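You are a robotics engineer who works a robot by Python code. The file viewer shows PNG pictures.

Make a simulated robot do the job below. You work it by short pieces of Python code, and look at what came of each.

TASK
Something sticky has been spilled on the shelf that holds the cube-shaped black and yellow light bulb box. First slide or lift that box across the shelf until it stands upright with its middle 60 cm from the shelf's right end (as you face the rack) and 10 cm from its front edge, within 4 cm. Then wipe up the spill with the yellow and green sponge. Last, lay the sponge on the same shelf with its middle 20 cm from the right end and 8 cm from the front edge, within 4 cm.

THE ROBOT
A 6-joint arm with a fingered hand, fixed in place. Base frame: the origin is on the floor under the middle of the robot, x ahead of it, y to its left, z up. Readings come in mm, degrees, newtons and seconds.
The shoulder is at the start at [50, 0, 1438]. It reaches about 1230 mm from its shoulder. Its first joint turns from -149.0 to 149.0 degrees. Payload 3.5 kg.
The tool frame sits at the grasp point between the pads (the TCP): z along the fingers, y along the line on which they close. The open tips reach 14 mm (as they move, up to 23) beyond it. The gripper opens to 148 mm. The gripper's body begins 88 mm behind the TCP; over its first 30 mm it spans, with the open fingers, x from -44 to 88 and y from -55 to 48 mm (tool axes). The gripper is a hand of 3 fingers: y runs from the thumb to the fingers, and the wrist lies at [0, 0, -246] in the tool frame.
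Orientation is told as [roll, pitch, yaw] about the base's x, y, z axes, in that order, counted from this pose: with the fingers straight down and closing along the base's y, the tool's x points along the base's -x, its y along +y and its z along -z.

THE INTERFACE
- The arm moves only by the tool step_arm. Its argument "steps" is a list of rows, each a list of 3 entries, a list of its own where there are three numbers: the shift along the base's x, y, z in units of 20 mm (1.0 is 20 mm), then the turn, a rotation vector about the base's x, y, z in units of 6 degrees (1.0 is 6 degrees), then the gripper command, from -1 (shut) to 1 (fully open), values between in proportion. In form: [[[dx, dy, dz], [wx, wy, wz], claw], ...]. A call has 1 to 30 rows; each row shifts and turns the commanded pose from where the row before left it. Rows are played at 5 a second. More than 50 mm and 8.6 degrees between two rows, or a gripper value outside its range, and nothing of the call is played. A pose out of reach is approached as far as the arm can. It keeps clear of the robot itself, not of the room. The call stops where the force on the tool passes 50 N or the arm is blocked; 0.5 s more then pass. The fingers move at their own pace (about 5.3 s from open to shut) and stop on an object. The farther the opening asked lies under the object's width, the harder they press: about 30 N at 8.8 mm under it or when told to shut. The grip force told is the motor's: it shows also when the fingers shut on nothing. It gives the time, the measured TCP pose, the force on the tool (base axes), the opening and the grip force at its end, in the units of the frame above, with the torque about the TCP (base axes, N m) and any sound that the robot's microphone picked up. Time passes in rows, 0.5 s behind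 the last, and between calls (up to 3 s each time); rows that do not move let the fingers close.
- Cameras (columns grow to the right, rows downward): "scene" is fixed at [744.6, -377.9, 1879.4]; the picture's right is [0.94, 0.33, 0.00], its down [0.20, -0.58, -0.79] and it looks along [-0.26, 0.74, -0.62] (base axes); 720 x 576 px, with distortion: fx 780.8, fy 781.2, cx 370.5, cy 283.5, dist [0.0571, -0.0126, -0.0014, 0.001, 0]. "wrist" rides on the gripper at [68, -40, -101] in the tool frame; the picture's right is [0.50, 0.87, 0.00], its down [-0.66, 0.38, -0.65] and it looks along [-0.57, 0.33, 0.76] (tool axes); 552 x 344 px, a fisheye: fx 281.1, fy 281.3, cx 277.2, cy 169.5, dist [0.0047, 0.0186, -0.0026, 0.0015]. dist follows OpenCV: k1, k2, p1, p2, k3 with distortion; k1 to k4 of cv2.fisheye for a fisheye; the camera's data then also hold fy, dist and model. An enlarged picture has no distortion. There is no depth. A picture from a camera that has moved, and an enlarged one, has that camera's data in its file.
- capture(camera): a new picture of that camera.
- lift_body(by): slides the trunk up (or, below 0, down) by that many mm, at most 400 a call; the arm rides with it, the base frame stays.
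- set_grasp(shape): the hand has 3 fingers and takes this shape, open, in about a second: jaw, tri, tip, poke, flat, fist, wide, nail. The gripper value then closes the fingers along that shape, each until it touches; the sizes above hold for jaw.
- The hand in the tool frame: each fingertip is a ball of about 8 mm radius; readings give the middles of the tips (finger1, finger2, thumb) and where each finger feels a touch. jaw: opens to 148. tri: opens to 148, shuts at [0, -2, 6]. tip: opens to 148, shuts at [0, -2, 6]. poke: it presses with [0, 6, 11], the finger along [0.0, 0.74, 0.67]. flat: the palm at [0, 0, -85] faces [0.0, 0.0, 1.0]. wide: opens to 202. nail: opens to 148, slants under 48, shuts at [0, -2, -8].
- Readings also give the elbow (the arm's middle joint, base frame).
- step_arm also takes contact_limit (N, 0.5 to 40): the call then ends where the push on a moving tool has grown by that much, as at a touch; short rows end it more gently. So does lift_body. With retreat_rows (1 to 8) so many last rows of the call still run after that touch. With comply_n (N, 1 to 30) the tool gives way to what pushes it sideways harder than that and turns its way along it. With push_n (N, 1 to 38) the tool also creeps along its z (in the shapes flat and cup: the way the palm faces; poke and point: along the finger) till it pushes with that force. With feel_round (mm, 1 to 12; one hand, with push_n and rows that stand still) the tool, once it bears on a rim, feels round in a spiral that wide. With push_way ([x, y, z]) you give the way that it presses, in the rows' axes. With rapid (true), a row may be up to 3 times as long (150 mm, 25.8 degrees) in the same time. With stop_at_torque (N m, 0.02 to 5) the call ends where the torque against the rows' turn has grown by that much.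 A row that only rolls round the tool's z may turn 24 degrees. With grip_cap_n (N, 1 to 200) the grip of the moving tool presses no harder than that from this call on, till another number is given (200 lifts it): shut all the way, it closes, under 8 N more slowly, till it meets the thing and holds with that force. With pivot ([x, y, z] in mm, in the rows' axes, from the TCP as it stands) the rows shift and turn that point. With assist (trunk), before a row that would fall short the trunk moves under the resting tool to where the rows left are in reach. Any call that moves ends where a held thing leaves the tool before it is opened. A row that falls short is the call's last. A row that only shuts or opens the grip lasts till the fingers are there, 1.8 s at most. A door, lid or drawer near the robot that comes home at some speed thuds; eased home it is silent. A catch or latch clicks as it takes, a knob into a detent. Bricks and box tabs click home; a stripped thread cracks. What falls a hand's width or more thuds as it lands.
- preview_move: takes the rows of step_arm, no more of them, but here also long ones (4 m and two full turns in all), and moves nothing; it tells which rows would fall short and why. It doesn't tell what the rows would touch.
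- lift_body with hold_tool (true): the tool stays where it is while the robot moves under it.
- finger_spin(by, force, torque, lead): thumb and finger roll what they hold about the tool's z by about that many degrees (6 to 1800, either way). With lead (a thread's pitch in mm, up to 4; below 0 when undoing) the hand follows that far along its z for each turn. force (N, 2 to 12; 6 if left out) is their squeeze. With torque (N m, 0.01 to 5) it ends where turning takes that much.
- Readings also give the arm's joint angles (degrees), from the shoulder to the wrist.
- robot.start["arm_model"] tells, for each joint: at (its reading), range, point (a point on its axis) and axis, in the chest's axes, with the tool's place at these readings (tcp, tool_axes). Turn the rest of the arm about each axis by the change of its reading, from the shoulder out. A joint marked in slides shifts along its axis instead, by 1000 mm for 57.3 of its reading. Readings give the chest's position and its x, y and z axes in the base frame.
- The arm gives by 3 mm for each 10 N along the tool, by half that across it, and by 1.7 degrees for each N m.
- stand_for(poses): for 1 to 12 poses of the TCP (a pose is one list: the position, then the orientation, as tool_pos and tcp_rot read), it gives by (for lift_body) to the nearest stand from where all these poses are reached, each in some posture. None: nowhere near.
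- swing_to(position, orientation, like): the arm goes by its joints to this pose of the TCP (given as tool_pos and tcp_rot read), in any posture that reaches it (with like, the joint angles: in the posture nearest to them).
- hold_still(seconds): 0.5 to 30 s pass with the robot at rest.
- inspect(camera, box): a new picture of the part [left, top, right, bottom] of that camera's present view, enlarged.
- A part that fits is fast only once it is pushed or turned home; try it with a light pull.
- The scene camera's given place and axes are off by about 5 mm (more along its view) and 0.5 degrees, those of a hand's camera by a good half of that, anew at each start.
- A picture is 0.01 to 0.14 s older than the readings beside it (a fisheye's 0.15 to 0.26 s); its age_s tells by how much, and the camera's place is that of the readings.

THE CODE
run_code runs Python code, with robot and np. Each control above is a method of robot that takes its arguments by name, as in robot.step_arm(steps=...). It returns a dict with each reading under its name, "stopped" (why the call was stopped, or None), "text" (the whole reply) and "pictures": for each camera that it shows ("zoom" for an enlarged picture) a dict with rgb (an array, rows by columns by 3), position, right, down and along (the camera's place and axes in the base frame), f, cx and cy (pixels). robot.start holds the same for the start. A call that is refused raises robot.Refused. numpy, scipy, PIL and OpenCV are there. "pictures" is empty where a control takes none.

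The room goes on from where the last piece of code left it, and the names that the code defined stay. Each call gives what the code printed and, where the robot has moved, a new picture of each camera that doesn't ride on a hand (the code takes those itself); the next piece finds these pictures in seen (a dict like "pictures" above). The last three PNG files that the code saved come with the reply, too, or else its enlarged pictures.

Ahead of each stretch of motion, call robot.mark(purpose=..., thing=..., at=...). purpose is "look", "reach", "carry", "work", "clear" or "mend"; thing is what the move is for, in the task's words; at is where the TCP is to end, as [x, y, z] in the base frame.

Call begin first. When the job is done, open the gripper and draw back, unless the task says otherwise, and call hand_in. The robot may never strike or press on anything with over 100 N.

Request:
begin()

```text
The code runs in /workdir/runs/start0.
time: 0.0
tool_pos: [63.7, 657.4, 1191.5]
tcp_rot: [0.0, 0.0, 0.0]
contact_force: [0.1, -1.0, -0.3]
ft_torque: [-0.03, 0.02, 0.02]
finger_gap: 147.8
grip_force: 0.1
shape: jaw
fingertips: [[71.2, 41.1, 6.5], [-71.1, 41.5, 4.9], [0.1, -82.2, 6.2]]
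joint angles: [-88.8, 0.0, 6.3, 6.3, 0.0, -90.0, -1.2]
elbow: [61.3, 561.2, 1439.6]
trunk travel left (down, up): [-953.0, 17.0]
chest position: [-0.2, 0.7, 1436.9]
chest axes: [[1.0, 0.0, 0.0001], [0.0, 1.0, -0.0002], [-0.0001, 0.0002, 1.0]]
at 0 s; pictures: scene
```

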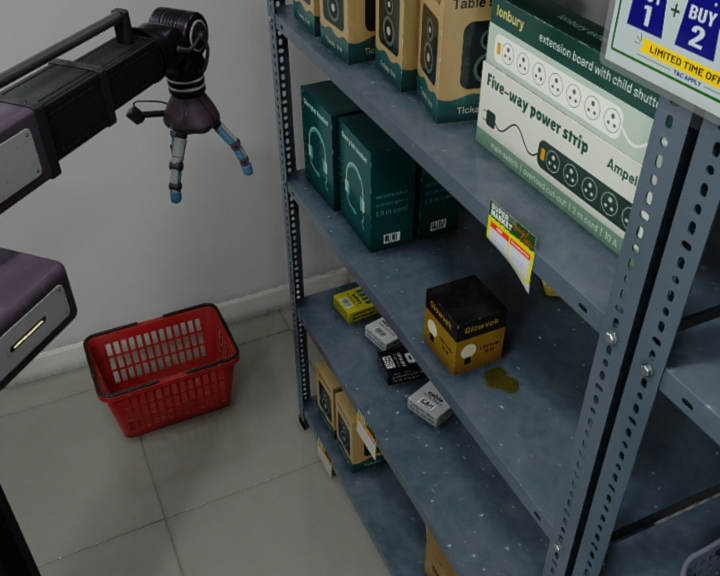

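```python
import json
from PIL import Image
s=robot.start
for k,v in s.items():
    if k!='pictures': print(k,':',v)
for k,v in s['pictures'].items():
    print(k,{a:b for a,b in v.items() if a!='rgb'})
w=robot.capture(camera='wrist')
print({a:b for a,b in w['pictures']['wrist'].items() if a!='rgb'})
Image.fromarray(w['pictures']['wrist']['rgb']).resize((1104,688)).save('w0.png')
z=robot.inspect(camera='scene',box=[380,220,620,412])
print({a:b for a,b in z['pictures']['zoom'].items() if a!='rgb'}, z['pictures']['zoom']['rgb'].shape)
Image.fromarray(z['pictures']['zoom']['rgb']).save('z0.png')
Image.fromarray(s['pictures']['scene']['rgb']).resize((1440,1152),Image.LANCZOS).save('s0.png')
```

```text
stopped : None
text : time: 0.0
tool_pos: [63.7, 657.4, 1191.5]
tcp_rot: [0.0, 0.0, 0.0]
contact_force: [0.1, -1.0, -0.3]
ft_torque: [-0.03, 0.02, 0.02]
finger_gap: 147.8
grip_force: 0.1
shape: jaw
fingertips: [[71.2, 41.1, 6.5], [-71.1, 41.5, 4.9], [0.1, -82.2, 6.2]]
joint angles: [-88.8, 0.0, 6.3, 6.3, 0.0, -90.0, -1.2]
elbow: [61.3, 561.2, 1439.6]
trunk travel left (down, up): [-953.0, 17.0]
chest position: [-0.2, 0.7, 1436.9]
chest axes: [[1.0, 0.0, 0.0001], [0.0, 1.0, -0.0002], [-0.0001, 0.0002, 1.0]]
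time : 0.0
tool_pos : [63.7, 657.4, 1191.5]
tcp_rot : [0.0, 0.0, 0.0]
contact_force : [0.1, -1.0, -0.3]
ft_torque : [-0.03, 0.02, 0.02]
finger_gap : 147.8
grip_force : 0.1
shape : jaw
fingertips : [[71.2, 41.1, 6.5], [-71.1, 41.5, 4.9], [0.1, -82.2, 6.2]]
joint angles : [-88.8, 0.0, 6.3, 6.3, 0.0, -90.0, -1.2]
elbow : [61.3, 561.2, 1439.6]
trunk travel left (down, up) : [-953.0, 17.0]
chest position : [-0.2, 0.7, 1436.9]
chest axes : [[1.0, 0.0, 0.0001], [0.0, 1.0, -0.0002], [-0.0001, 0.0002, 1.0]]
arm_model : {'at': [-88.85, 0.0, 6.25, 6.25, -0.01, -90.0, -1.15], 'range': [[-147.0, 147.0], [0.0, 0.0], [0.0, 16.0], [0.0, 16.0], [-164.0, 164.0], [-115.0, 115.0], [-172.0, 172.0]], 'point': [[50.1, -0.2, -109.9], [50.1, -0.2, 0.1], [58.7, 428.8, 0.1], [61.3, 557.9, 0.2], [61.3, 557.9, 0.2], [63.4, 657.8, 0.2], [63.4, 657.8, -64.8]], 'axis': [[-0.0001, 0.0002, -1.0], [0.0, 0.0, 0.0], [0.0201, 0.9998, 0.0002], [0.0201, 0.9998, 0.0002], [0.0201, 0.9998, 0.0002], [0.9998, -0.0201, 0.0], [0.0, 0.0001, -1.0]], 'slides': [False, False, True, True, False, False, False], 'tcp': [63.4, 657.9, -245.5], 'tool_axes': [[-1.0, 0.0, 0.0], [0.0, 1.0, 0.0001], [0.0, 0.0001, -1.0]]}
scene {'position': array([ 744.6, -377.9, 1879.4]), 'right': array([0.944, 0.33 , 0.   ]), 'down': array([ 0.2036, -0.5825, -0.7869]), 'along': array([-0.2597,  0.7428, -0.617 ]), 'f': 780.8, 'cx': 370.5, 'cy': 283.5, 'fy': 781.2, 'dist': array([ 0.0571, -0.0126, -0.0014,  0.001 ,  0.    ]), 'model': 'radial', 'age_s': 0.051}
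wrist {'position': array([  -5.8,  619.1, 1295. ]), 'right': array([-5.004e-01,  8.658e-01,  3.000e-04]), 'down': array([0.6545, 0.3781, 0.6549]), 'along': array([ 0.5669,  0.3279, -0.7558]), 'f': 281.1, 'cx': 277.2, 'cy': 169.5, 'fy': 281.3, 'dist': array([ 0.0047,  0.0186, -0.0026,  0.0015]), 'model': 'fisheye', 'age_s': 0.196}
{'position': array([  -5.8,  619.1, 1295. ]), 'right': array([-5.004e-01,  8.658e-01,  3.000e-04]), 'down': array([0.6545, 0.3781, 0.6549]), 'along': array([ 0.5669,  0.3279, -0.7558]), 'f': 281.1, 'cx': 277.2, 'cy': 169.5, 'fy': 281.3, 'dist': array([ 0.0047,  0.0186, -0.0026,  0.0015]), 'model': 'fisheye', 'age_s': 0.196}
{'position': array([ 744.6, -377.9, 1879.4]), 'right': array([0.944, 0.33 , 0.   ]), 'down': array([ 0.2036, -0.5825, -0.7869]), 'along': array([-0.2597,  0.7428, -0.617 ]), 'f': 2356.6, 'cx': -28.4, 'cy': 191.2, 'age_s': 0.051} (579, 720, 3)
at 0 s; pictures: w0.png, z0.png, s0.png
```

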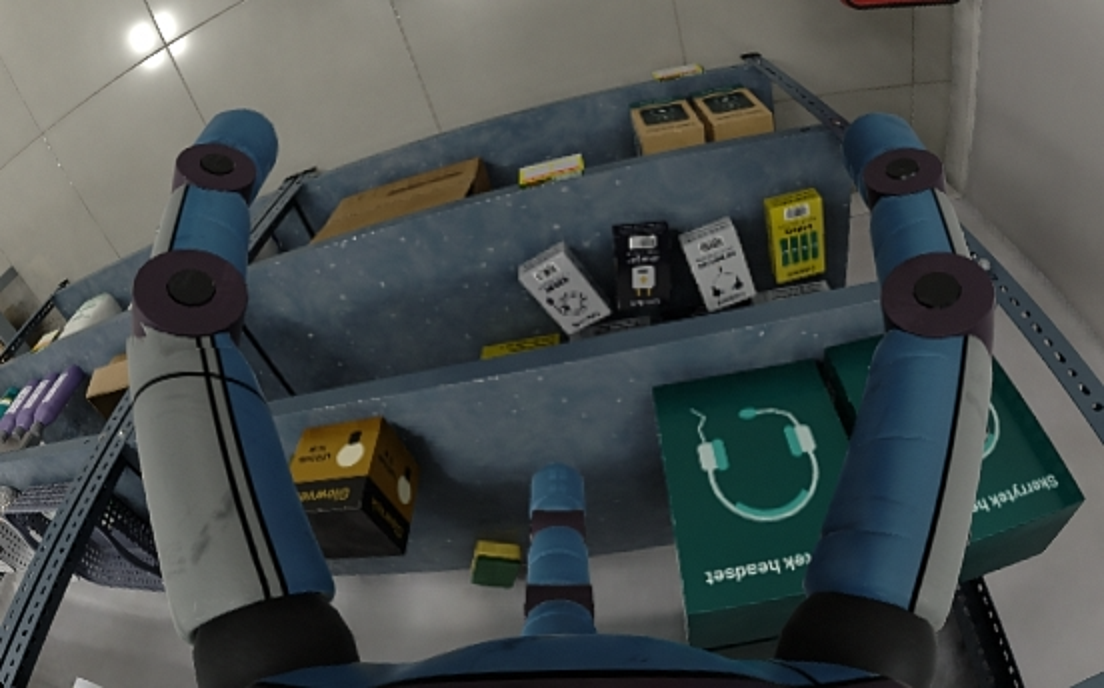

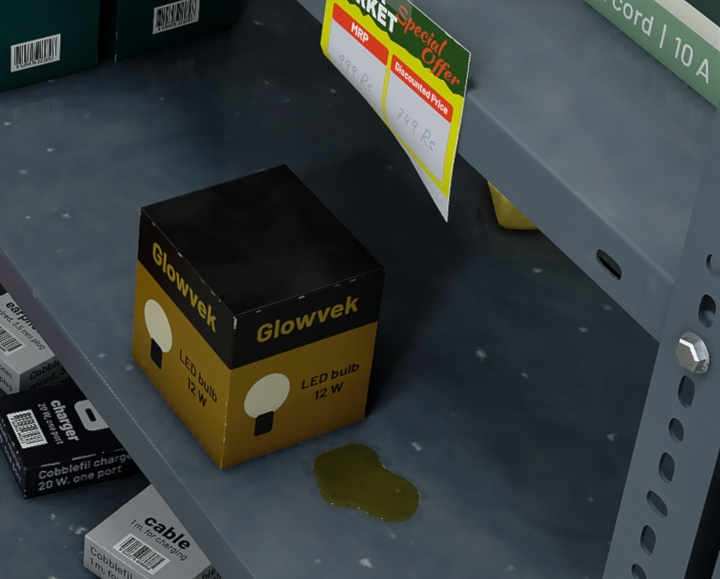

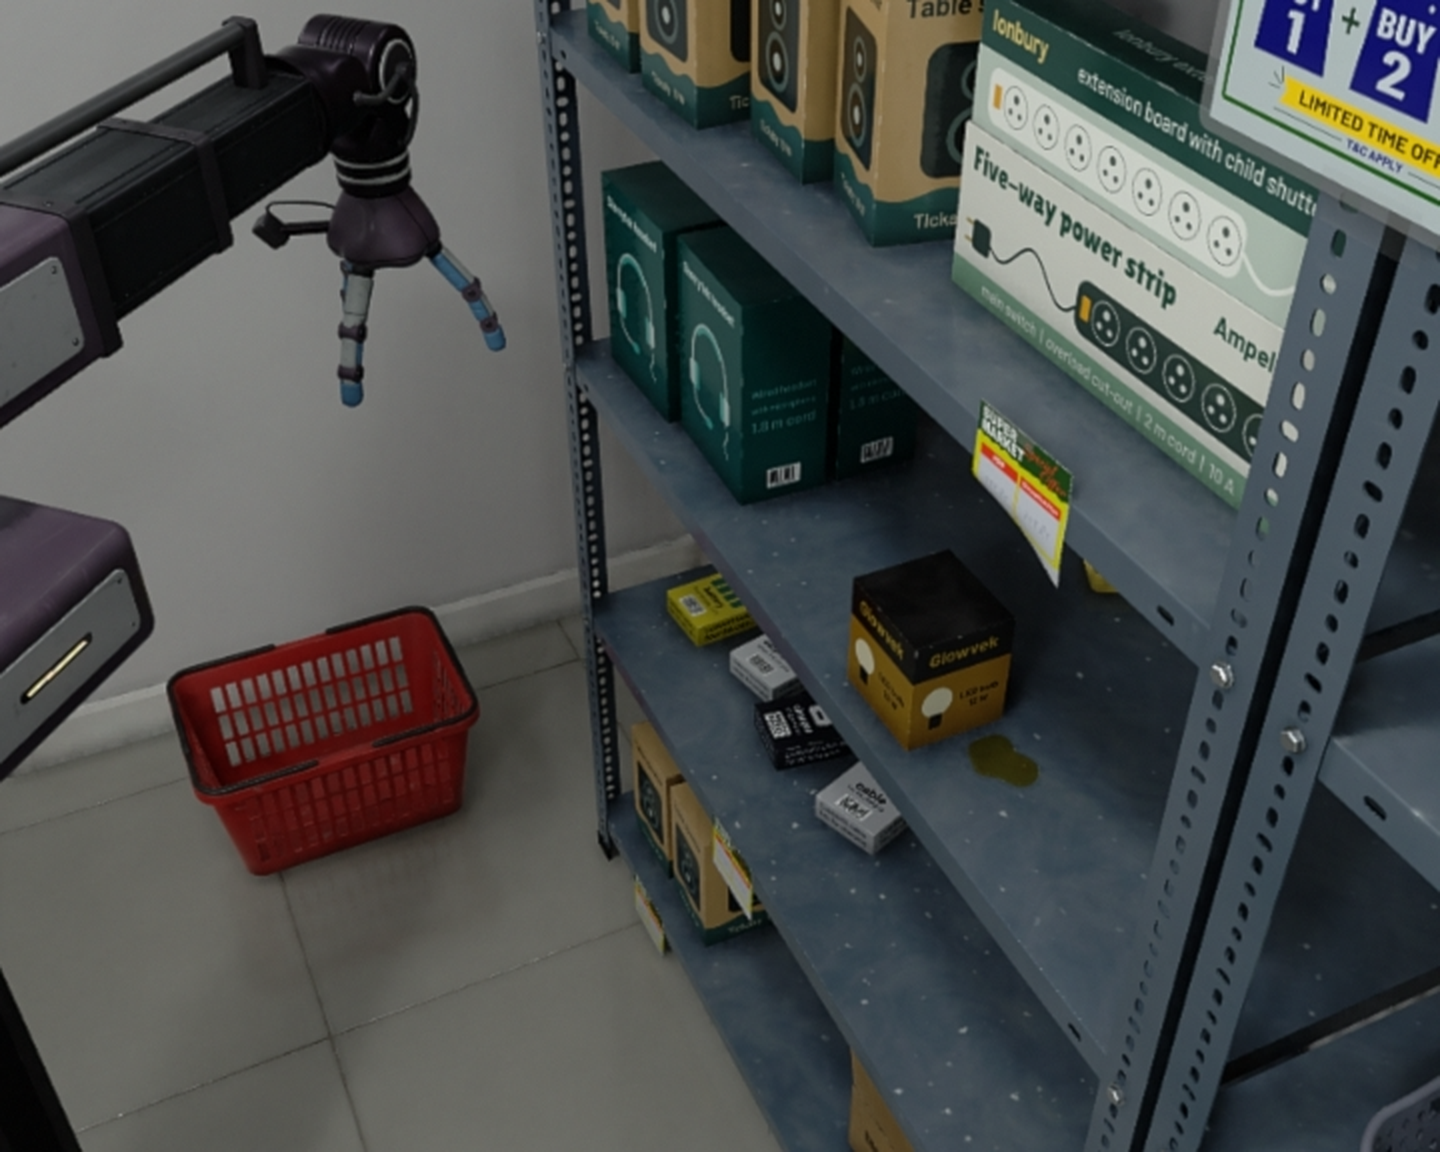

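```python
import cv2
S0=s['pictures']['scene']; W0=w['pictures']['wrist']
def ray(p,u,v):
    K=np.array([[p['f'],0,p['cx']],[0,p.get('fy',p['f']),p['cy']],[0,0,1.]])
    pt=np.array([[[u,v]]],float)
    m=p.get('model')
    if m=='fisheye':
        x=(u-p['cx'])/p['f']; y=(v-p['cy'])/p['fy']; td=np.hypot(x,y); k=p['dist']; t=td
        for i in range(30):
            t-= (t*(1+k[0]*t**2+k[1]*t**4+k[2]*t**6+k[3]*t**8)-td)/(1+3*k[0]*t**2+5*k[1]*t**4+7*k[2]*t**6+9*k[3]*t**8)
        d=np.array([np.sin(t)*x/td,np.sin(t)*y/td,np.cos(t)])
    elif m=='radial':
        x,y=cv2.undistortPoints(pt,K,np.array(p['dist']))[0,0]; d=np.array([x,y,1])
    else:
        d=np.array([(u-p['cx'])/p['f'],(v-p['cy'])/p.get('fy',p['f']),1])
    d=d[0]*np.array(p['right'])+d[1]*np.array(p['down'])+d[2]*np.array(p['along'])
    return np.array(p['position'],float),d/np.linalg.norm(d)
def proj(p,X):
    X=np.atleast_2d(np.array(X,float))-p['position']
    c=np.stack([X@p['right'],X@p['down'],X@p['along']],1)
    m=p.get('model'); fy=p.get('fy',p['f'])
    if m=='fisheye':
        r=np.hypot(c[:,0],c[:,1]); t=np.arctan2(r,c[:,2]); k=p['dist']
        td=t*(1+k[0]*t**2+k[1]*t**4+k[2]*t**6+k[3]*t**8)
        x=c[:,0]/r*td;y=c[:,1]/r*td
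    else:
        x=c[:,0]/c[:,2];y=c[:,1]/c[:,2]
        if m=='radial':
            k1,k2,p1,p2,k3=p['dist'];r2=x*x+y*y;g=1+k1*r2+k2*r2**2+k3*r2**3
            x,y=x*g+2*p1*x*y+p2*(r2+2*x*x),y*g+p1*(r2+2*y*y)+2*p2*x*y
    return np.stack([x*p['f']+p['cx'],y*fy+p['cy']],1)
def tri(*rays):
    A=np.zeros((3,3));b=np.zeros(3)
    for o,d in rays:
        M=np.eye(3)-np.outer(d,d);A+=M;b+=M@o
    X=np.linalg.solve(A,b)
    return X.round(1),[round(float(np.linalg.norm(np.cross(X-o,d))),1) for o,d in rays]
def onz(r,z):
    o,d=r; return o+d*(z-o[2])/d[2]
def zoom(cam,box,name=None):
    z=robot.inspect(camera=cam,box=box)['pictures']['zoom']
    if name: Image.fromarray(z['rgb']).save(name)
    return z
Z0=z['pictures']['zoom']
ZW1=zoom('wrist',[130,190,230,290],'a.png')
ZW2=zoom('wrist',[215,250,285,310],'b.png')
ZW3=zoom('wrist',[300,130,500,330],'c.png')
for Z in (ZW1,ZW2,ZW3): print({a:b for a,b in Z.items() if a!='rgb'},Z['rgb'].shape)
```

```text
{'position': array([  -5.8,  619.1, 1295. ]), 'right': array([-5.004e-01,  8.658e-01,  3.000e-04]), 'down': array([0.6545, 0.3781, 0.6549]), 'along': array([ 0.5669,  0.3279, -0.7558]), 'f': 1235.9, 'cx': 761.8, 'cy': -81.4, 'age_s': 0.196} (552, 552, 3)
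{'position': array([  -5.8,  619.1, 1295. ]), 'right': array([-5.004e-01,  8.658e-01,  3.000e-04]), 'down': array([0.6545, 0.3781, 0.6549]), 'along': array([ 0.5669,  0.3279, -0.7558]), 'f': 2001.5, 'cx': 490.9, 'cy': -572.7, 'age_s': 0.196} (552, 552, 3)
{'position': array([  -5.8,  619.1, 1295. ]), 'right': array([-5.004e-01,  8.658e-01,  3.000e-04]), 'down': array([0.6545, 0.3781, 0.6549]), 'along': array([ 0.5669,  0.3279, -0.7558]), 'f': 514.3, 'cx': -42.3, 'cy': 107.9, 'age_s': 0.196} (552, 552, 3)
at 0 s; pictures: a.png, b.png, c.png
```

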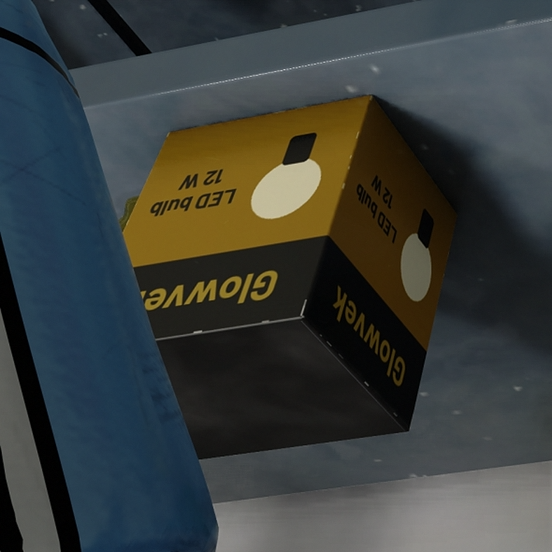

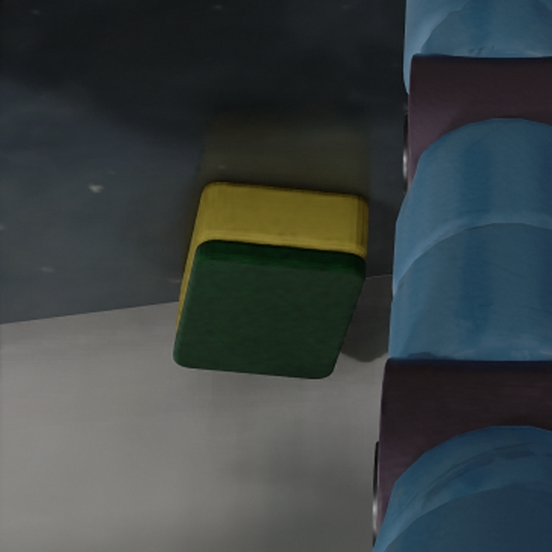

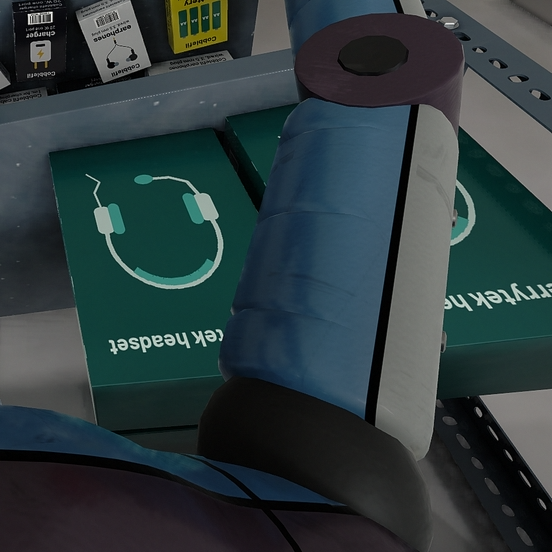

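```python
print('FLT',tri(ray(Z0,141,208),ray(ZW1,303,318)))
print('FLB',tri(ray(Z0,133,357),ray(ZW1,372,95)))
print('FRB',tri(ray(Z0,222,468),ray(ZW1,168,132)))
print('BLT',tri(ray(Z0,285,165),ray(ZW1,409,431)))
print('headset FRB',tri(ray(S0,371.5,251.5),ray(ZW3,50,152)))
ZS1=zoom('scene',[270,70,490,270],'a.png')
ZS2=zoom('scene',[470,400,690,576],'b.png')
ZS3=zoom('scene',[470,180,690,400],'c.png')
```

```text
FLT (array([ 481.3,  682.2, 1017.4]), [3.1, 3.1])
FLB (array([481.5, 682.4, 898.2]), [2.4, 2.4])
FRB (array([558. , 604. , 899.7]), [1.7, 1.7])
BLT (array([ 551.4,  752.1, 1017. ]), [3.4, 3.4])
headset FRB (array([296.5, 911.3, 897.5]), [0.7, 0.7])
at 0 s; pictures: a.png, b.png, c.png
```

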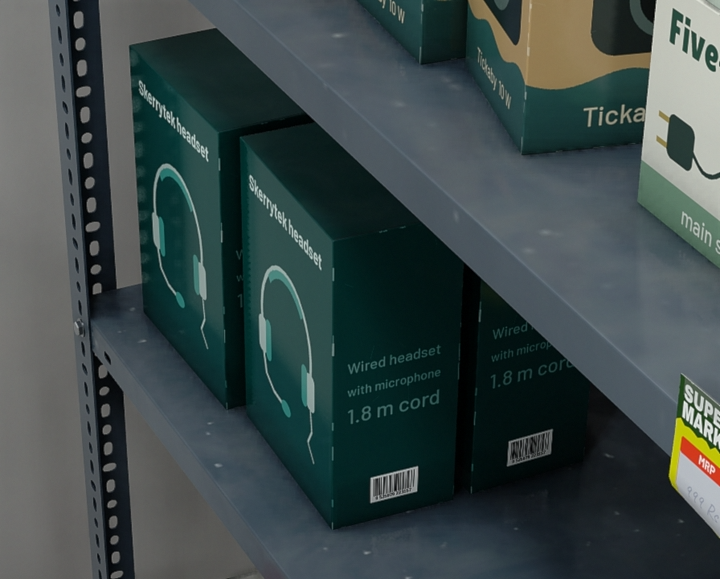

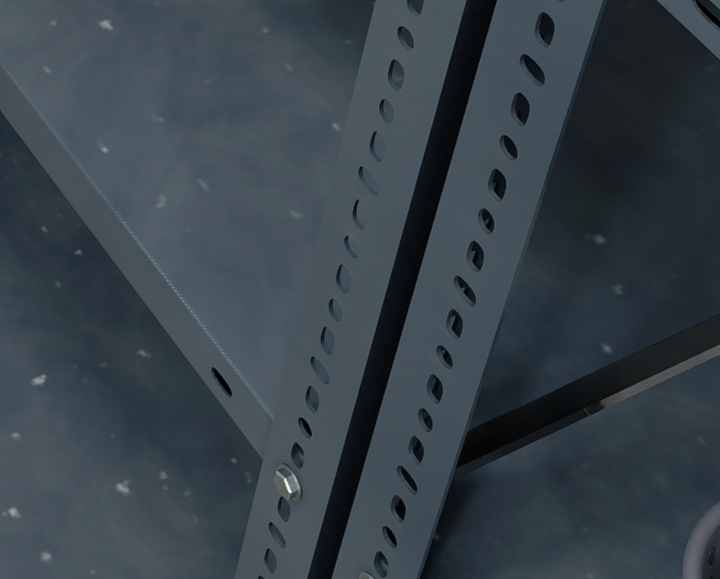

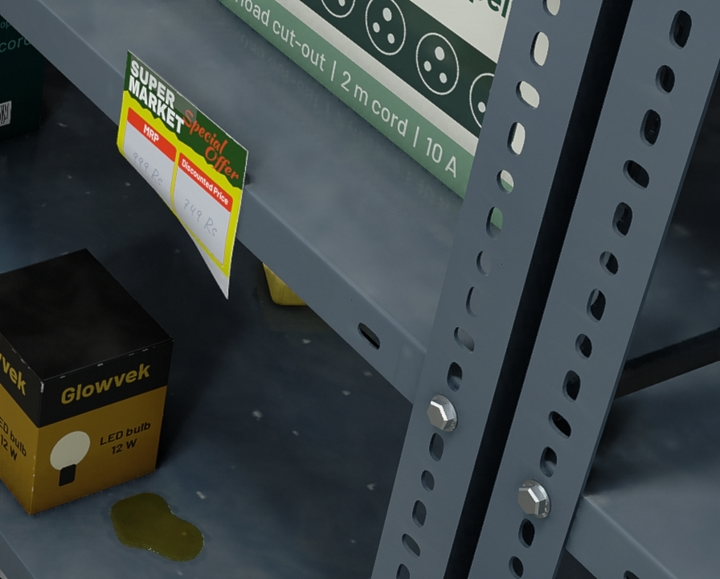

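```python
np.set_printoptions(suppress=True,precision=1)
ZS=898.5
def P(p,u,v,z=ZS): return onz(ray(p,u,v),z)
print('edge scene')
E=[P(ZS2,272,419),P(ZS2,110,203),P(ZS2,0,63),P(Z0,100,375),P(Z0,250,575),P(Z0,0,248),P(ZS1,92,322),P(ZS1,280,567)]
for e in E: print(e)
print('edge wrist')
E2=[P(ZW1,200,85),P(ZW1,350,56),P(ZW1,545,20),P(ZW3,200,97),P(ZW3,0,124)]
for e in E2: print(e)
print('back edge wrist')
for e in [P(ZW1,220,502),P(ZW1,550,463),P(ZW2,0,323),P(ZW2,175,301),P(ZW2,390,274),P(ZW3,5,316),P(ZW3,72,308)]: print(e)
print('box scene bottom',P(Z0,133,357),P(Z0,222,468),P(Z0,365,418))
print('box scene top',[P(Z0,*q,1017) for q in [(141,208),(235,316),(385,268),(285,165)]])
print('spill',[P(Z0,*q) for q in [(314,465),(330,450),(355,444),(378,452),(385,467),(412,483),(420,500),(410,519),(385,521),(355,510),(328,502)]])
print('sponge bottom wrist',P(ZW2,205,181),P(ZW2,368,195),P(ZW2,177,310))
print('sponge scene',P(Z0,500,229),P(Z0,537,231))
```

```text
edge scene
[769.6 349.6 898.5]
[677.6 444.3 898.5]
[607.  513.8 898.5]
[466.4 656.5 898.5]
[593.2 526.3 898.5]
[369.2 752.3 898.5]
[   8.8 1115.8  898.5]
[276.6 846.4 898.5]
edge wrist
[518.2 610.3 898.5]
[462.3 666.4 898.5]
[394.2 736.  898.5]
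[157.7 994.1 898.5]
[288.8 840.7 898.5]
back edge wrist
[966.1 731.7 898.5]
[792.5 912.7 898.5]
[836.  863.1 898.5]
[780.2 919.7 898.5]
[713.9 987.  898.5]
[ 629.  1071.9  898.5]
[ 556.5 1147.4  898.5]
box scene bottom [480.9 678.9 898.5] [557.3 603.  898.5] [627.8 672.5 898.5]
box scene top [array([ 480.9,  678.1, 1017. ]), array([ 556.8,  602.6, 1017. ]), array([ 627.2,  671.1, 1017. ]), array([ 551.2,  746.7, 1017. ])]
spill [array([607.7, 623.3, 898.5]), array([613.8, 638.7, 898.5]), array([626.7, 648.6, 898.5]), array([641. , 646.4, 898.5]), array([647.4, 635.4, 898.5]), array([664.9, 627.6, 898.5]), array([671.9, 615.5, 898.5]), array([669.3, 598.6, 898.5]), array([656.1, 592.3, 898.5]), array([638.1, 595.2, 898.5]), array([622. , 596.3, 898.5])]
sponge bottom wrist [683.2 889.  898.5] [661.  948.9 898.5] [787.2 923.8 898.5]
sponge scene [674.9 880.  898.5] [698.3 886.  898.5]
at 0 s; pictures: none, as the robot has not moved
```

```python
E=np.array(E); c=E[:,:2].mean(0); vv=np.linalg.svd(E[:,:2]-c)[2][0]
L=np.array([*vv,0]); L*=np.sign(L[1]); N=np.array([L[1],-L[0],0]); D0=float(N[:2]@c)
print(L*1000,N*1000,D0,np.degrees(np.arctan2(N[1],N[0])))
def onfront(p,u,v,off=0):
    o,d=ray(p,u,v); return o+d*(D0+off-o@N)/(d@N)
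def raw(X): return np.array([X@L,X@N-D0,X[2]])
for nm,p,q in [('upright L edge',ZS2,(272,419)),('upright L edge',ZS2,(372,10)),('upright R edge',ZS2,(465,5)),('upright R edge',ZS2,(310,575)),('next upright L',ZS2,(495,5)),('next upright L',ZS2,(338,575)),('next upright R',ZS2,(600,5)),('bolt',ZS2,(288,482)),
  ('shelf lip bottom',ZS2,(262,458)),('shelf lip bottom',ZS2,(0,112)),
  ('upper top edge',ZS3,(424,352)),('upper top edge',ZS3,(250,187)),('upper top edge',ZS3,(50,0)),('upper lip bottom',ZS3,(413,403)),('upper lip bottom',ZS3,(262,261)),('upper lip bottom',ZS3,(0,15)),('bolt',ZS3,(441,413)),
  ('tag TL',ZS3,(128,51)),('tag TR',ZS3,(248,150)),('tag BR',ZS3,(227,298)),('tag BL',ZS3,(118,148)),
  ('left upright inner',ZS1,(92,322)),('left upright outer',ZS1,(72,322)),('left bolt',ZS1,(80,327)),('upper lip bottom',ZS1,(217,29))]:
    print(nm,raw(onfront(p,*q)))
print('box',[raw(P(Z0,*q,1017)) for q in [(141,208),(235,316),(385,268),(285,165)]])
print('headset',raw(P(ZS1,333,529)),raw(P(ZS1,453,498)),raw(P(ZS1,471,493)),raw(P(ZS1,583,462)))
print('shoulder',raw(np.array([50,0,1438.])))
print('sponge',raw(P(ZW2,205,181)),raw(P(ZW2,368,195)))
for h in (25,30,35,40,45):
    print(h,[raw(P(ZW2,*q,ZS+h)) for q in [(197,241),(367,256),(332,381),(171,366)]])
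```

```text
[-704.9  709.3    0. ] [709.3 704.9   0. ] 792.7400901495014 44.82099552509586
upright L edge [-294.1   -0.   897.7]
upright L edge [-295.    0. 1159.]
upright R edge [-336.9   -0.  1201.7]
upright R edge [-336.9   -0.   837.2]
next upright L [-349.6   -0.  1213.8]
next upright L [-351.6    0.   858.8]
next upright R [-390.6    0.  1253. ]
bolt [-311.7    0.   873.8]
shelf lip bottom [-293.7    0.   867.8]
shelf lip bottom [-68.2   0.  866.5]
upper top edge [-295.    -0.  1303.6]
upper top edge [-165.2   -0.  1307. ]
upper top edge [  20.5    0.  1310.4]
upper lip bottom [-295.7   -0.  1274.7]
upper lip bottom [-182.4    0.  1274.5]
upper lip bottom [  70.6    0.  1273.9]
bolt [-312.4   -0.  1282.4]
tag TL [ -55.4   -0.  1321. ]
tag TR [-159.6    0.  1324.8]
tag BR [-161.4    0.  1236.5]
tag BL [ -56.1    0.  1261.4]
left upright inner [785.2  -0.  898.6]
left upright outer [838.9   0.  869.8]
left bolt [818.1   0.  876. ]
upper lip bottom [ 490.2    0.  1274.2]
box [array([ 142. ,   26.3, 1017. ]), array([  34.9,   27. , 1017. ]), array([  33.9,  125.2, 1017. ]), array([ 141.1,  124.5, 1017. ])]
headset [431.   54.6 898.5] [428.  152.9 898.5] [427.9 168.2 898.5] [427.4 265.3 898.5]
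shoulder [ -35.2 -757.3 1438. ]
sponge [149.  318.5 898.5] [207.1 345.  898.5]
25 [array([149.2, 317. , 923.5]), array([208. , 344.7, 923.5]), array([162.1, 444.2, 923.5]), array([102. , 413.8, 923.5])]
30 [array([153.1, 307.9, 928.5]), array([211.2, 335.2, 928.5]), array([165.9, 433.4, 928.5]), array([106.6, 403.4, 928.5])]
35 [array([157.1, 298.8, 933.5]), array([214.4, 325.8, 933.5]), array([169.7, 422.5, 933.5]), array([111.2, 393. , 933.5])]
40 [array([161. , 289.7, 938.5]), array([217.5, 316.3, 938.5]), array([173.4, 411.7, 938.5]), array([115.8, 382.5, 938.5])]
45 [array([165. , 280.5, 943.5]), array([220.7, 306.8, 943.5]), array([177.2, 400.9, 943.5]), array([120.4, 372.1, 943.5])]
at 0 s; pictures: none, as the robot has not moved
```

```python
ZH=zoom('scene',[115,80,275,208],'a.png')
ZA=zoom('scene',[0,0,260,208],'b.png')
tp=np.array(s['tool_pos']);R0=np.diag([-1.,1,-1])
for t in s['fingertips']: print(proj(ZH,tp+R0@t))
print(proj(ZA,tp+R0@[0,0,-246]),proj(ZH,tp+R0@[0,0,-88]),proj(ZH,tp+R0@[68,-40,-101]))
```

```text
[[268.9 336.1]]
[[588.2 390.5]]
[[266.1 519.2]]
[[486.   79.1]] [[341.2 192.2]] [[117.4 178.9]]
at 0 s; pictures: a.png, b.png
```

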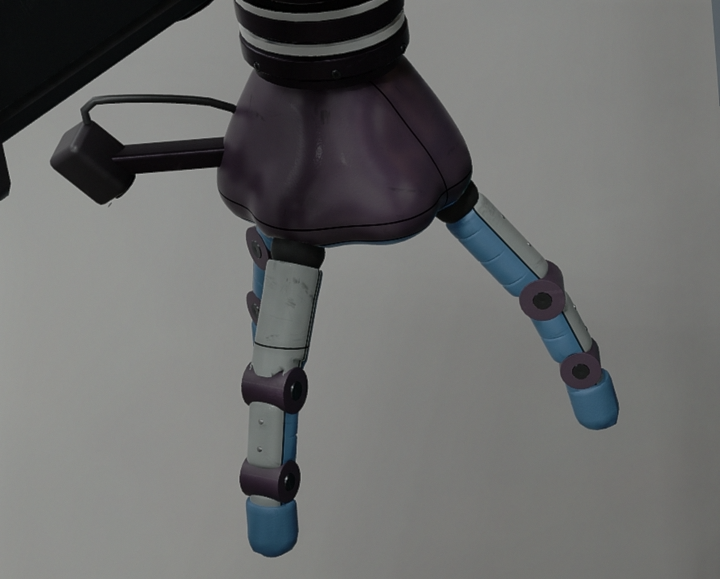

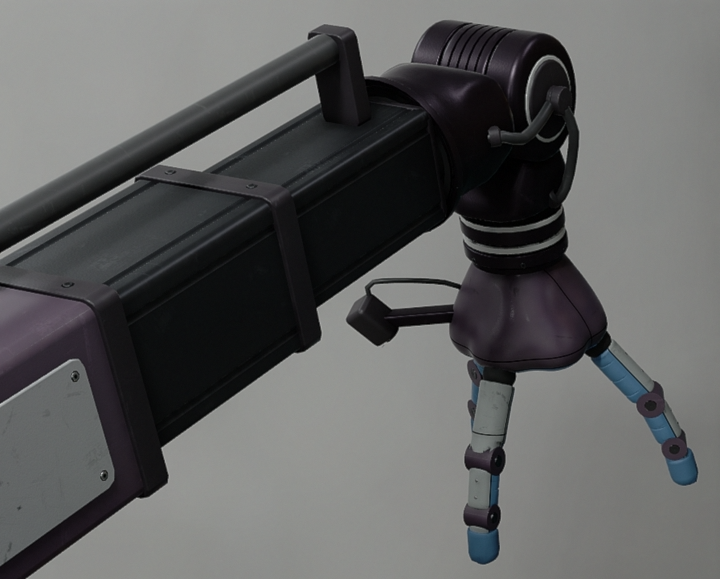

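```python
from scipy.spatial.transform import Rotation as Rot
from scipy.optimize import least_squares
def corr(p,rv,dp=(0,0,0)):
    q=dict(p);R=Rot.from_rotvec(rv).as_matrix()
    for k in('right','down','along'): q[k]=R@np.array(p[k])
    q['position']=np.array(p['position'])+dp
    return q
tips=[tp+R0@t for t in s['fingertips']]
def res(x):
    q=corr(ZH,x); return np.r_[(proj(q,tips[1])-[596,408]).ravel(),(proj(q,tips[2])-[273,534]).ravel(),x*100]
xs=least_squares(res,np.zeros(3)).x; print(np.degrees(xs)*100)
q=corr(ZH,xs)
rd=np.array([.866,.5,0]);nn=np.array([.5,-.866,0])
for uv,off in [((458,203),0),((541,300),9),((580,371),8),((596,408),0)]:
    o,d=ray(q,*uv);X=o+d*((tp-o)@nn+off)/(d@nn);print((X-tp)@rd,tp[2]-X[2])
q=corr(ZA,xs)
ax=np.array([.0201,.9998,0]);nn=np.array([.9998,-.0201,0]);w0=tp+[0,0,246]
for nm,uv,off in [('bar top',(332,28),0),('post foot',(345,120),0),('wrist top',(490,25),0),('wrist cap',(558,98),45),('tube1 top',(420,112),32),('tube1 bot',(440,220),32),('tube2 top',(285,195),40),('tube2 bot',(312,345),40),('tube3 top',(110,290),48),('tube3 bot',(155,490),48)]:
    o,d=ray(q,*uv);X=o+d*((w0-o)@nn+off)/(d@nn);print(nm,(X-w0)@ax,X[2]-w0[2])
Z0c=corr(Z0,xs)
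print('FLT',tri(ray(Z0c,141,208),ray(ZW1,303,318)))
print('FLB',tri(ray(Z0c,133,357),ray(ZW1,372,95)))
print('FRB',tri(ray(Z0c,222,468),ray(ZW1,168,132)))
print('BLT',tri(ray(Z0c,285,165),ray(ZW1,409,431)))
print('headset FRB',tri(ray(corr(ZS1,xs),333,529),ray(ZW3,50,152)))
print('headset FRT',tri(ray(corr(ZS1,xs),333,240),ray(ZW3,91,387)))
```

```text
[ 40.2 -14.2  28.5]
39.27371327108499 -86.90333701591612
65.83996624497811 -48.689890045456195
77.61098677847792 -16.516294030408517
82.30263007299065 4.691692593895823
bar top -129.5696777871746 75.08806483071476
post foot -133.00626010205593 29.878185926295828
wrist top 4.958521877038315 34.48995811794521
wrist cap -6.6035712947537695 3.722206693438011
tube1 top -113.9156840412067 31.70706970129436
tube1 bot -112.4043779005129 -26.52939404027984
tube2 top -236.5201492737995 36.58026054126458
tube2 bot -239.93959398355298 -37.751691496686135
tube3 top -364.6856835119139 46.293006606886365
tube3 bot -369.92362365482074 -46.016957261821744
FLT (array([ 477.3,  683.8, 1022.6]), [0.3, 0.3])
FLB (array([477.7, 684. , 904.5]), [1.0, 1.0])
FRB (array([554.3, 606.4, 905.3]), [1.7, 1.7])
BLT (array([ 547.2,  753.3, 1022.5]), [0.6, 0.6])
headset FRB (array([292.6, 908. , 904.8]), [1.1, 1.1])
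headset FRT (array([ 292.8,  905.1, 1145. ]), [1.0, 1.0])
at 0 s; pictures: none, as the robot has not moved
```

```python
UP=np.array([0,0,1.])
def W(l,d,z): return L*l+N*(D0+d)+UP*z
def frame(psi,th):
    p,t=np.radians([psi,th]);h=np.cos(p)*N+np.sin(p)*L
    z=np.sin(t)*h-np.cos(t)*UP;u=np.cos(t)*h+np.sin(t)*UP;r=np.cross(h,UP)
    c,s_=np.cos(np.pi/6),.5
    return np.stack([c*u-s_*r,s_*u+c*r,z],1),u,r,h
def R_of(rpy): return Rot.from_euler('xyz',rpy,degrees=True).as_matrix()@R0
def rpy_of(R): return Rot.from_matrix(R@R0.T).as_euler('xyz',degrees=True)
def tcp_for(pinch,psi,th,r,tipz):
    R,u,_,_=frame(psi,th); return np.array(pinch)+.5*r*u-tipz*R[:,2],R
from scipy.interpolate import PchipInterpolator, CubicSpline
def rows_path(p0,Ra,pts,Rb,g0,g1=None,v=35,wmax=7,n=None,rot_end=1.0,rot_start=0.0):
    """smooth Bezier path p0 -> control points -> last point, rotation eased on the way"""
    g1=g0 if g1 is None else g1
    C=np.array([p0]+list(pts),float)
    from math import comb
    k=len(C)-1;tt=np.linspace(0,1,400)
    B=sum(comb(k,i)*(tt**i*(1-tt)**(k-i))[:,None]*C[i] for i in range(k+1))
    sl=np.r_[0,np.cumsum(np.linalg.norm(np.diff(B,axis=0),axis=1))]+tt*1e-6
    rv=Rot.from_matrix(Rb@Ra.T).as_rotvec(degrees=True)
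    if n is None: n=int(max(3,np.ceil(1.3*max(sl[-1]/v,np.linalg.norm(rv)/wmax/(rot_end-rot_start)))))
    x=(np.arange(n)+.5)/n; vel=np.minimum(1,np.minimum(x,1-x)/.22); f=np.r_[0,np.cumsum(vel)]/vel.sum()
    Pp=np.stack([np.interp(f*sl[-1],sl,B[:,i]) for i in range(3)],1)
    fr=np.clip((f-rot_start)/(rot_end-rot_start),0,1)
    return [[((Pp[i+1]-Pp[i])/20).tolist(),(rv*(fr[i+1]-fr[i])/6).tolist(),float(g0+(g1-g0)*f[i+1])] for i in range(n)]
st=s
def cur(): return np.array(st['tool_pos']),R_of(st['tcp_rot'])
def tipsW(r=None):
    r=r or st; return np.array(r['tool_pos'])+np.array(r['fingertips'])@R_of(r['tcp_rot']).T
boxc=np.array([551.5,679,1020.])
pg,Rg=tcp_for(boxc-[0,0,16],0,45,71,9)
pre=pg-Rg[:,2]*85
print(raw(pg),raw(pre),raw(pre-246*Rg[:,2]),rpy_of(Rg))
p0,Ra=cur()
rows=rows_path(p0,Ra,[W(180,-170,1150),pre],Rg,1)
print(len(rows));print(robot.preview_move(steps=rows)['text'])
ps,Rs=tcp_for(W(165,345,921),-25,45,45,14)
pw,Rw=tcp_for(W(-12,98,921),-10,45,45,14)
print(robot.stand_for(poses=[[*pg,*rpy_of(Rg)]])['text'])
print(robot.stand_for(poses=[[*ps,*rpy_of(Rs)],[*pw,*rpy_of(Rw)]])['text'])
```

```text
[  92.9   95.8 1035.5] [  92.9   35.7 1095.6] [  92.9 -138.2 1269.5] [ 26.6  37.8 -95.9]
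21
would fall short: row 3, 4, 5, 6, 7, 8, 9, 10, 11, 12, 13, 14, 15, 16, 17, 18, 19, 20 (row 3: the arm can't take that pose from this posture; short by 17.0 mm and 4.0 degrees; no clear posture reaches the last pose from here; with assist the robot looks for a place from which the rows are in reach)
fingertips at the last pose, as now bent (base frame): [[566.0, 694.0, 1150.0], [554.0, 583.0, 1063.0], [454.0, 684.0, 1063.0]]
by: None
by: None
at 0 s; pictures: scene
```

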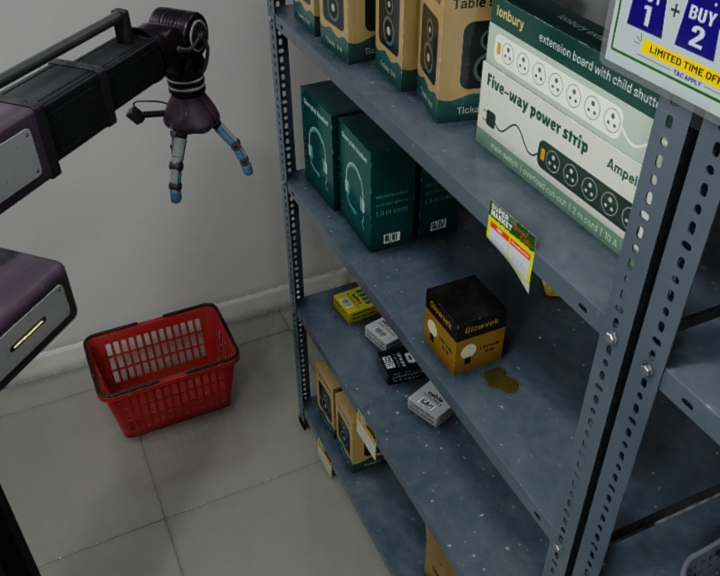

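```python
def pv(rows): 
    r=robot.preview_move(steps=rows); print(r['text']); return r
print('down');r=pv([[[0,0,-.25],[0,0,0],1]]*30); print({k:v for k,v in r.items() if k not in('pictures','text')})
print('down');r=pv([[[0,0,-1],[0,0,0],1]]*20)
print('up');pv([[[0,0,.25],[0,0,0],1]]*10)
# constant wrist height
def rows_wrist(p0,Ra,pts,Rb,g0,g1=None,**k):
    w0=p0-246*Ra[:,2]
    rw=rows_path(w0,Ra,pts,Rb,g0,g1,**k)
    out=[];R=Ra.copy();w_=w0.copy();p=p0.copy()
    for d,rv,g in rw:
        w_=w_+np.array(d)*20;R=Rot.from_rotvec(np.array(rv)*6,degrees=True).as_matrix()@R
        pn=w_+246*R[:,2];out.append([((pn-p)/20).tolist(),rv,g]);p=pn
    return out
wp=pre-246*Rg[:,2];wp[2]=1437.5
print('level');pv(rows_wrist(p0,Ra,[wp],Rg,1))
for dz in (0,-10,-25,-50,-75,-100,-150,-168,-200,-250,-300):
    print(dz,robot.stand_for(poses=[[63.7,657.4,1191.5+dz,0,0,0]])['text'],robot.stand_for(poses=[[*(wp+246*Rg[:,2]+[0,0,dz]),*rpy_of(Rg)]])['text'])
```

```text
down
would fall short: row 1, 2, 3, 4, 5, 6, 7, 8, 9, 10, 11, 12, 13, 14, 15, 16, 17, 18, 19, 20, 21, 22, 23, 24, 25, 26, 27, 28, 29, 30 (row 1: the arm can't take that pose from this posture; short by 5.0 mm and 0.0 degrees; the last pose is in reach with the trunk moved by -150.0 mm; with assist the robot looks for a place from which the rows are in reach)
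fingertips at the last pose, as now bent (base frame): [[-8.0, 699.0, 1036.0], [134.0, 699.0, 1036.0], [63.0, 576.0, 1036.0]]
{'stopped': None, 'would fall short': "row 1, 2, 3, 4, 5, 6, 7, 8, 9, 10, 11, 12, 13, 14, 15, 16, 17, 18, 19, 20, 21, 22, 23, 24, 25, 26, 27, 28, 29, 30 (row 1: the arm can't take that pose from this posture; short by 5.0 mm and 0.0 degrees; the last pose is in reach with the trunk moved by -150.0 mm; with assist the robot looks for a place from which the rows are in reach)", 'fingertips at the last pose, as now bent (base frame)': [[-8.0, 699.0, 1036.0], [134.0, 699.0, 1036.0], [63.0, 576.0, 1036.0]]}
down
would fall short: row 1, 2, 3, 4, 5, 6, 7, 8, 9, 10, 11, 12, 13, 14, 15, 16, 17, 18, 19, 20 (row 1: the arm can't take that pose from this posture; short by 20.0 mm and 0.0 degrees; the last pose is in reach with the trunk moved by -400.0 mm; with assist the robot looks for a place from which the rows are in reach)
fingertips at the last pose, as now bent (base frame): [[-8.0, 699.0, 786.0], [134.0, 699.0, 786.0], [63.0, 576.0, 786.0]]
up
would fall short: row 1, 2, 3, 4, 5, 6, 7, 8, 9, 10 (row 1: the arm can't take that pose from this posture; short by 5.0 mm and 0.0 degrees; no clear posture reaches the last pose from here; with assist the robot looks for a place from which the rows are in reach)
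fingertips at the last pose, as now bent (base frame): [[-8.0, 699.0, 1236.0], [134.0, 699.0, 1236.0], [63.0, 576.0, 1236.0]]
level
would fall short: row 16 (row 16: the arm can't take that pose from this posture; short by 12.0 mm and 2.0 degrees; another posture of the arm reaches the last pose; with assist the robot looks for a place from which the rows are in reach)
fingertips at the last pose, as now bent (base frame): [[566.0, 694.0, 1318.0], [554.0, 583.0, 1231.0], [454.0, 684.0, 1231.0]]
0 by: 0.0 by: 0.0
-10 by: None by: None
-25 by: None by: None
-50 by: None by: None
-75 by: None by: None
-100 by: -100.0 by: -100.0
-150 by: None by: None
-168 by: None by: None
-200 by: -200.0 by: -200.0
-250 by: None by: None
-300 by: -300.0 by: -300.0
at 0 s; pictures: scene
```

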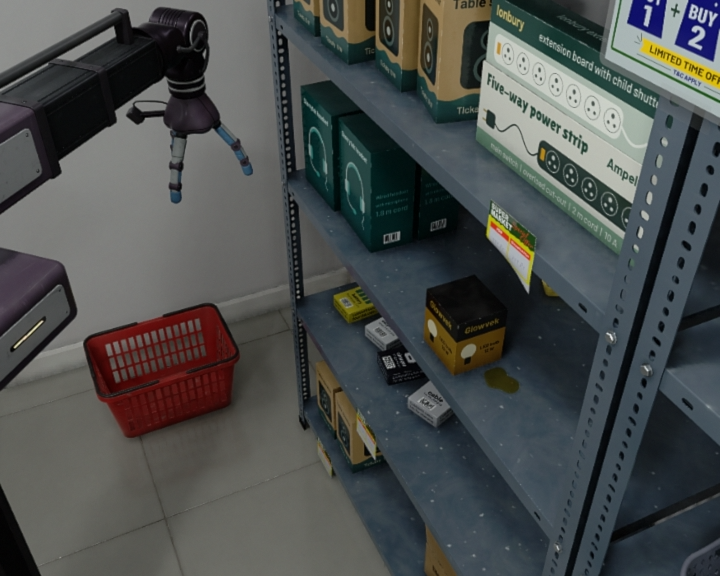

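```python
robot.mark(purpose='reach',thing='light bulb box',at=[float(a) for a in pg])
st=robot.lift_body(by=-228); print(st['text'])
st1=st
W1=robot.capture(camera='wrist')['pictures']['wrist']
Image.fromarray(W1['rgb']).resize((1104,688),Image.LANCZOS).save('w.png')
p0,Ra=cur(); zw=(p0-246*Ra[:,2])[2]; print(zw)
def wrist_for(l,d,psi,th,r,tipz,zw):
    p,R=tcp_for(W(l,d,0),psi,th,r,tipz); w_=p-246*R[:,2]; pz=zw-w_[2]; w_[2]=zw
    return w_,R,pz
wp,Rp,pz=wrist_for(92,-15,0,53,82,6,zw); print(raw(wp),pz,raw(p0))
rows=rows_wrist(p0,Ra,[wp],Rp,1);print(len(rows));pv(rows)
```

```text
time: 3.0
tool_pos: [63.5, 657.9, 963.3]
tcp_rot: [0.0, 0.0, 0.0]
contact_force: [-0.2, -0.4, 0.0]
ft_torque: [0.0, 0.02, 0.0]
finger_gap: 147.8
grip_force: 0.1
shape: jaw
fingertips: [[71.2, 41.1, 6.5], [-71.1, 41.5, 4.9], [0.1, -82.2, 6.2]]
joint angles: [-88.9, 0.0, 6.2, 6.2, 0.0, -90.0, -1.1]
elbow: [59.7, 557.4, 1210.6]
trunk travel left (down, up): [-725.0, 245.0]
chest position: [0.1, 1.1, 1209.2]
chest axes: [[1.0, 0.0, 0.0001], [0.0, 1.0, -0.0001], [-0.0001, 0.0001, 1.0]]
1209.3
[  92.  -191.6 1209.3] 1024.8985582537448 [ 421.9 -283.9  963.3]
22
every row is in reach
fingertips at the last pose, as now bent (base frame): [[539.0, 666.0, 1124.0], [537.0, 563.0, 1026.0], [437.0, 664.0, 1026.0]]
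at 3 s; pictures: scene, w.png
```

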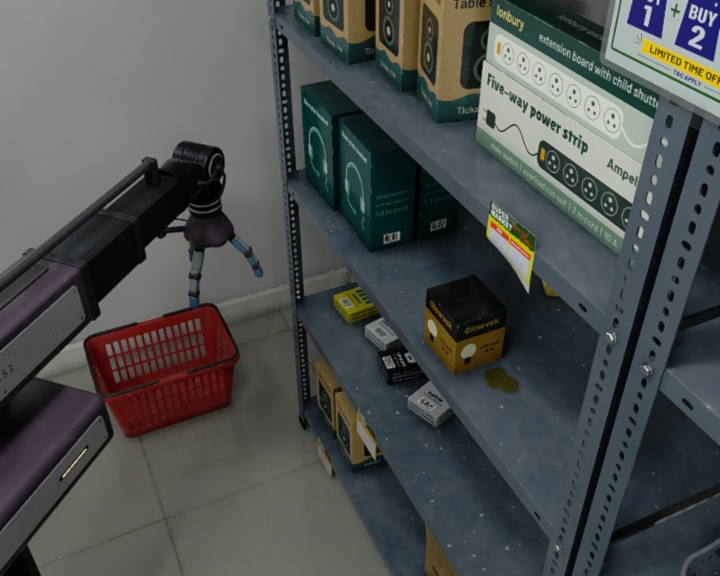

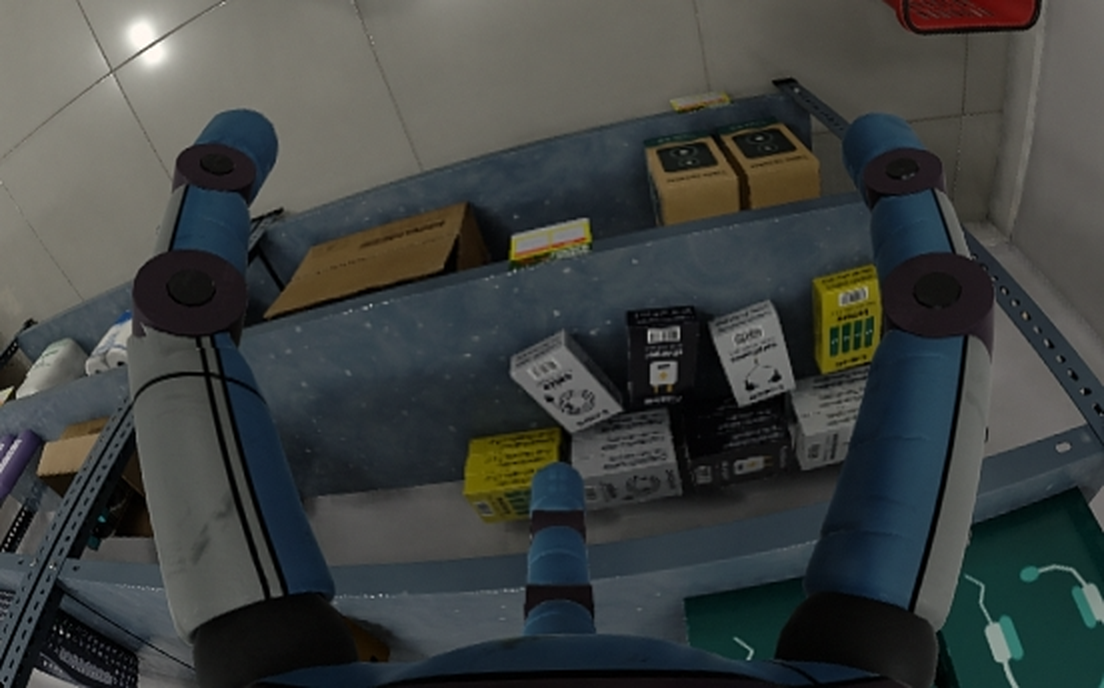

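```python
st=robot.step_arm(steps=rows); print(st['text'])
st2=st
W2=robot.capture(camera='wrist')['pictures']['wrist']
Image.fromarray(W2['rgb']).resize((1104,688),Image.LANCZOS).save('w.png')
print([raw(t) for t in tipsW()])
Z2=zoom('scene',[360,200,600,392],'a.png')
print(proj(Z2,tipsW()),proj(corr(Z2,xs),tipsW()))
```

```text
time: 8.0
tool_pos: [499.0, 627.6, 1061.9]
tcp_rot: [33.7, 43.7, -91.1]
contact_force: [1.1, 0.2, 0.2]
ft_torque: [0.0, -0.01, 0.01]
finger_gap: 147.8
grip_force: 0.0
shape: jaw
fingertips: [[71.2, 41.1, 6.5], [-71.1, 41.5, 4.9], [0.1, -82.2, 6.2]]
joint angles: [-57.7, 0.0, 4.0, 4.0, -16.6, -38.8, 80.7]
elbow: [304.3, 406.3, 1208.6]
joints allow a turn about the tool's z of: [90.0, -250.0]
trunk travel left (down, up): [-725.0, 245.0]
chest position: [0.2, 1.1, 1209.1]
chest axes: [[1.0, 0.0, 0.0], [0.0, 1.0, -0.0001], [0.0, 0.0001, 1.0]]
[array([  93.7,   58.2, 1123.7]), array([  21.8,  -16.8, 1026.5]), array([ 164.5,  -16.3, 1025.3])]
[[302.6 150.1]
 [238.6 400.1]
 [119.1 255. ]] [[305.7 165.6]
 [240.1 415.2]
 [121.4 269.3]]
at 8 s; pictures: scene, w.png, a.png
```

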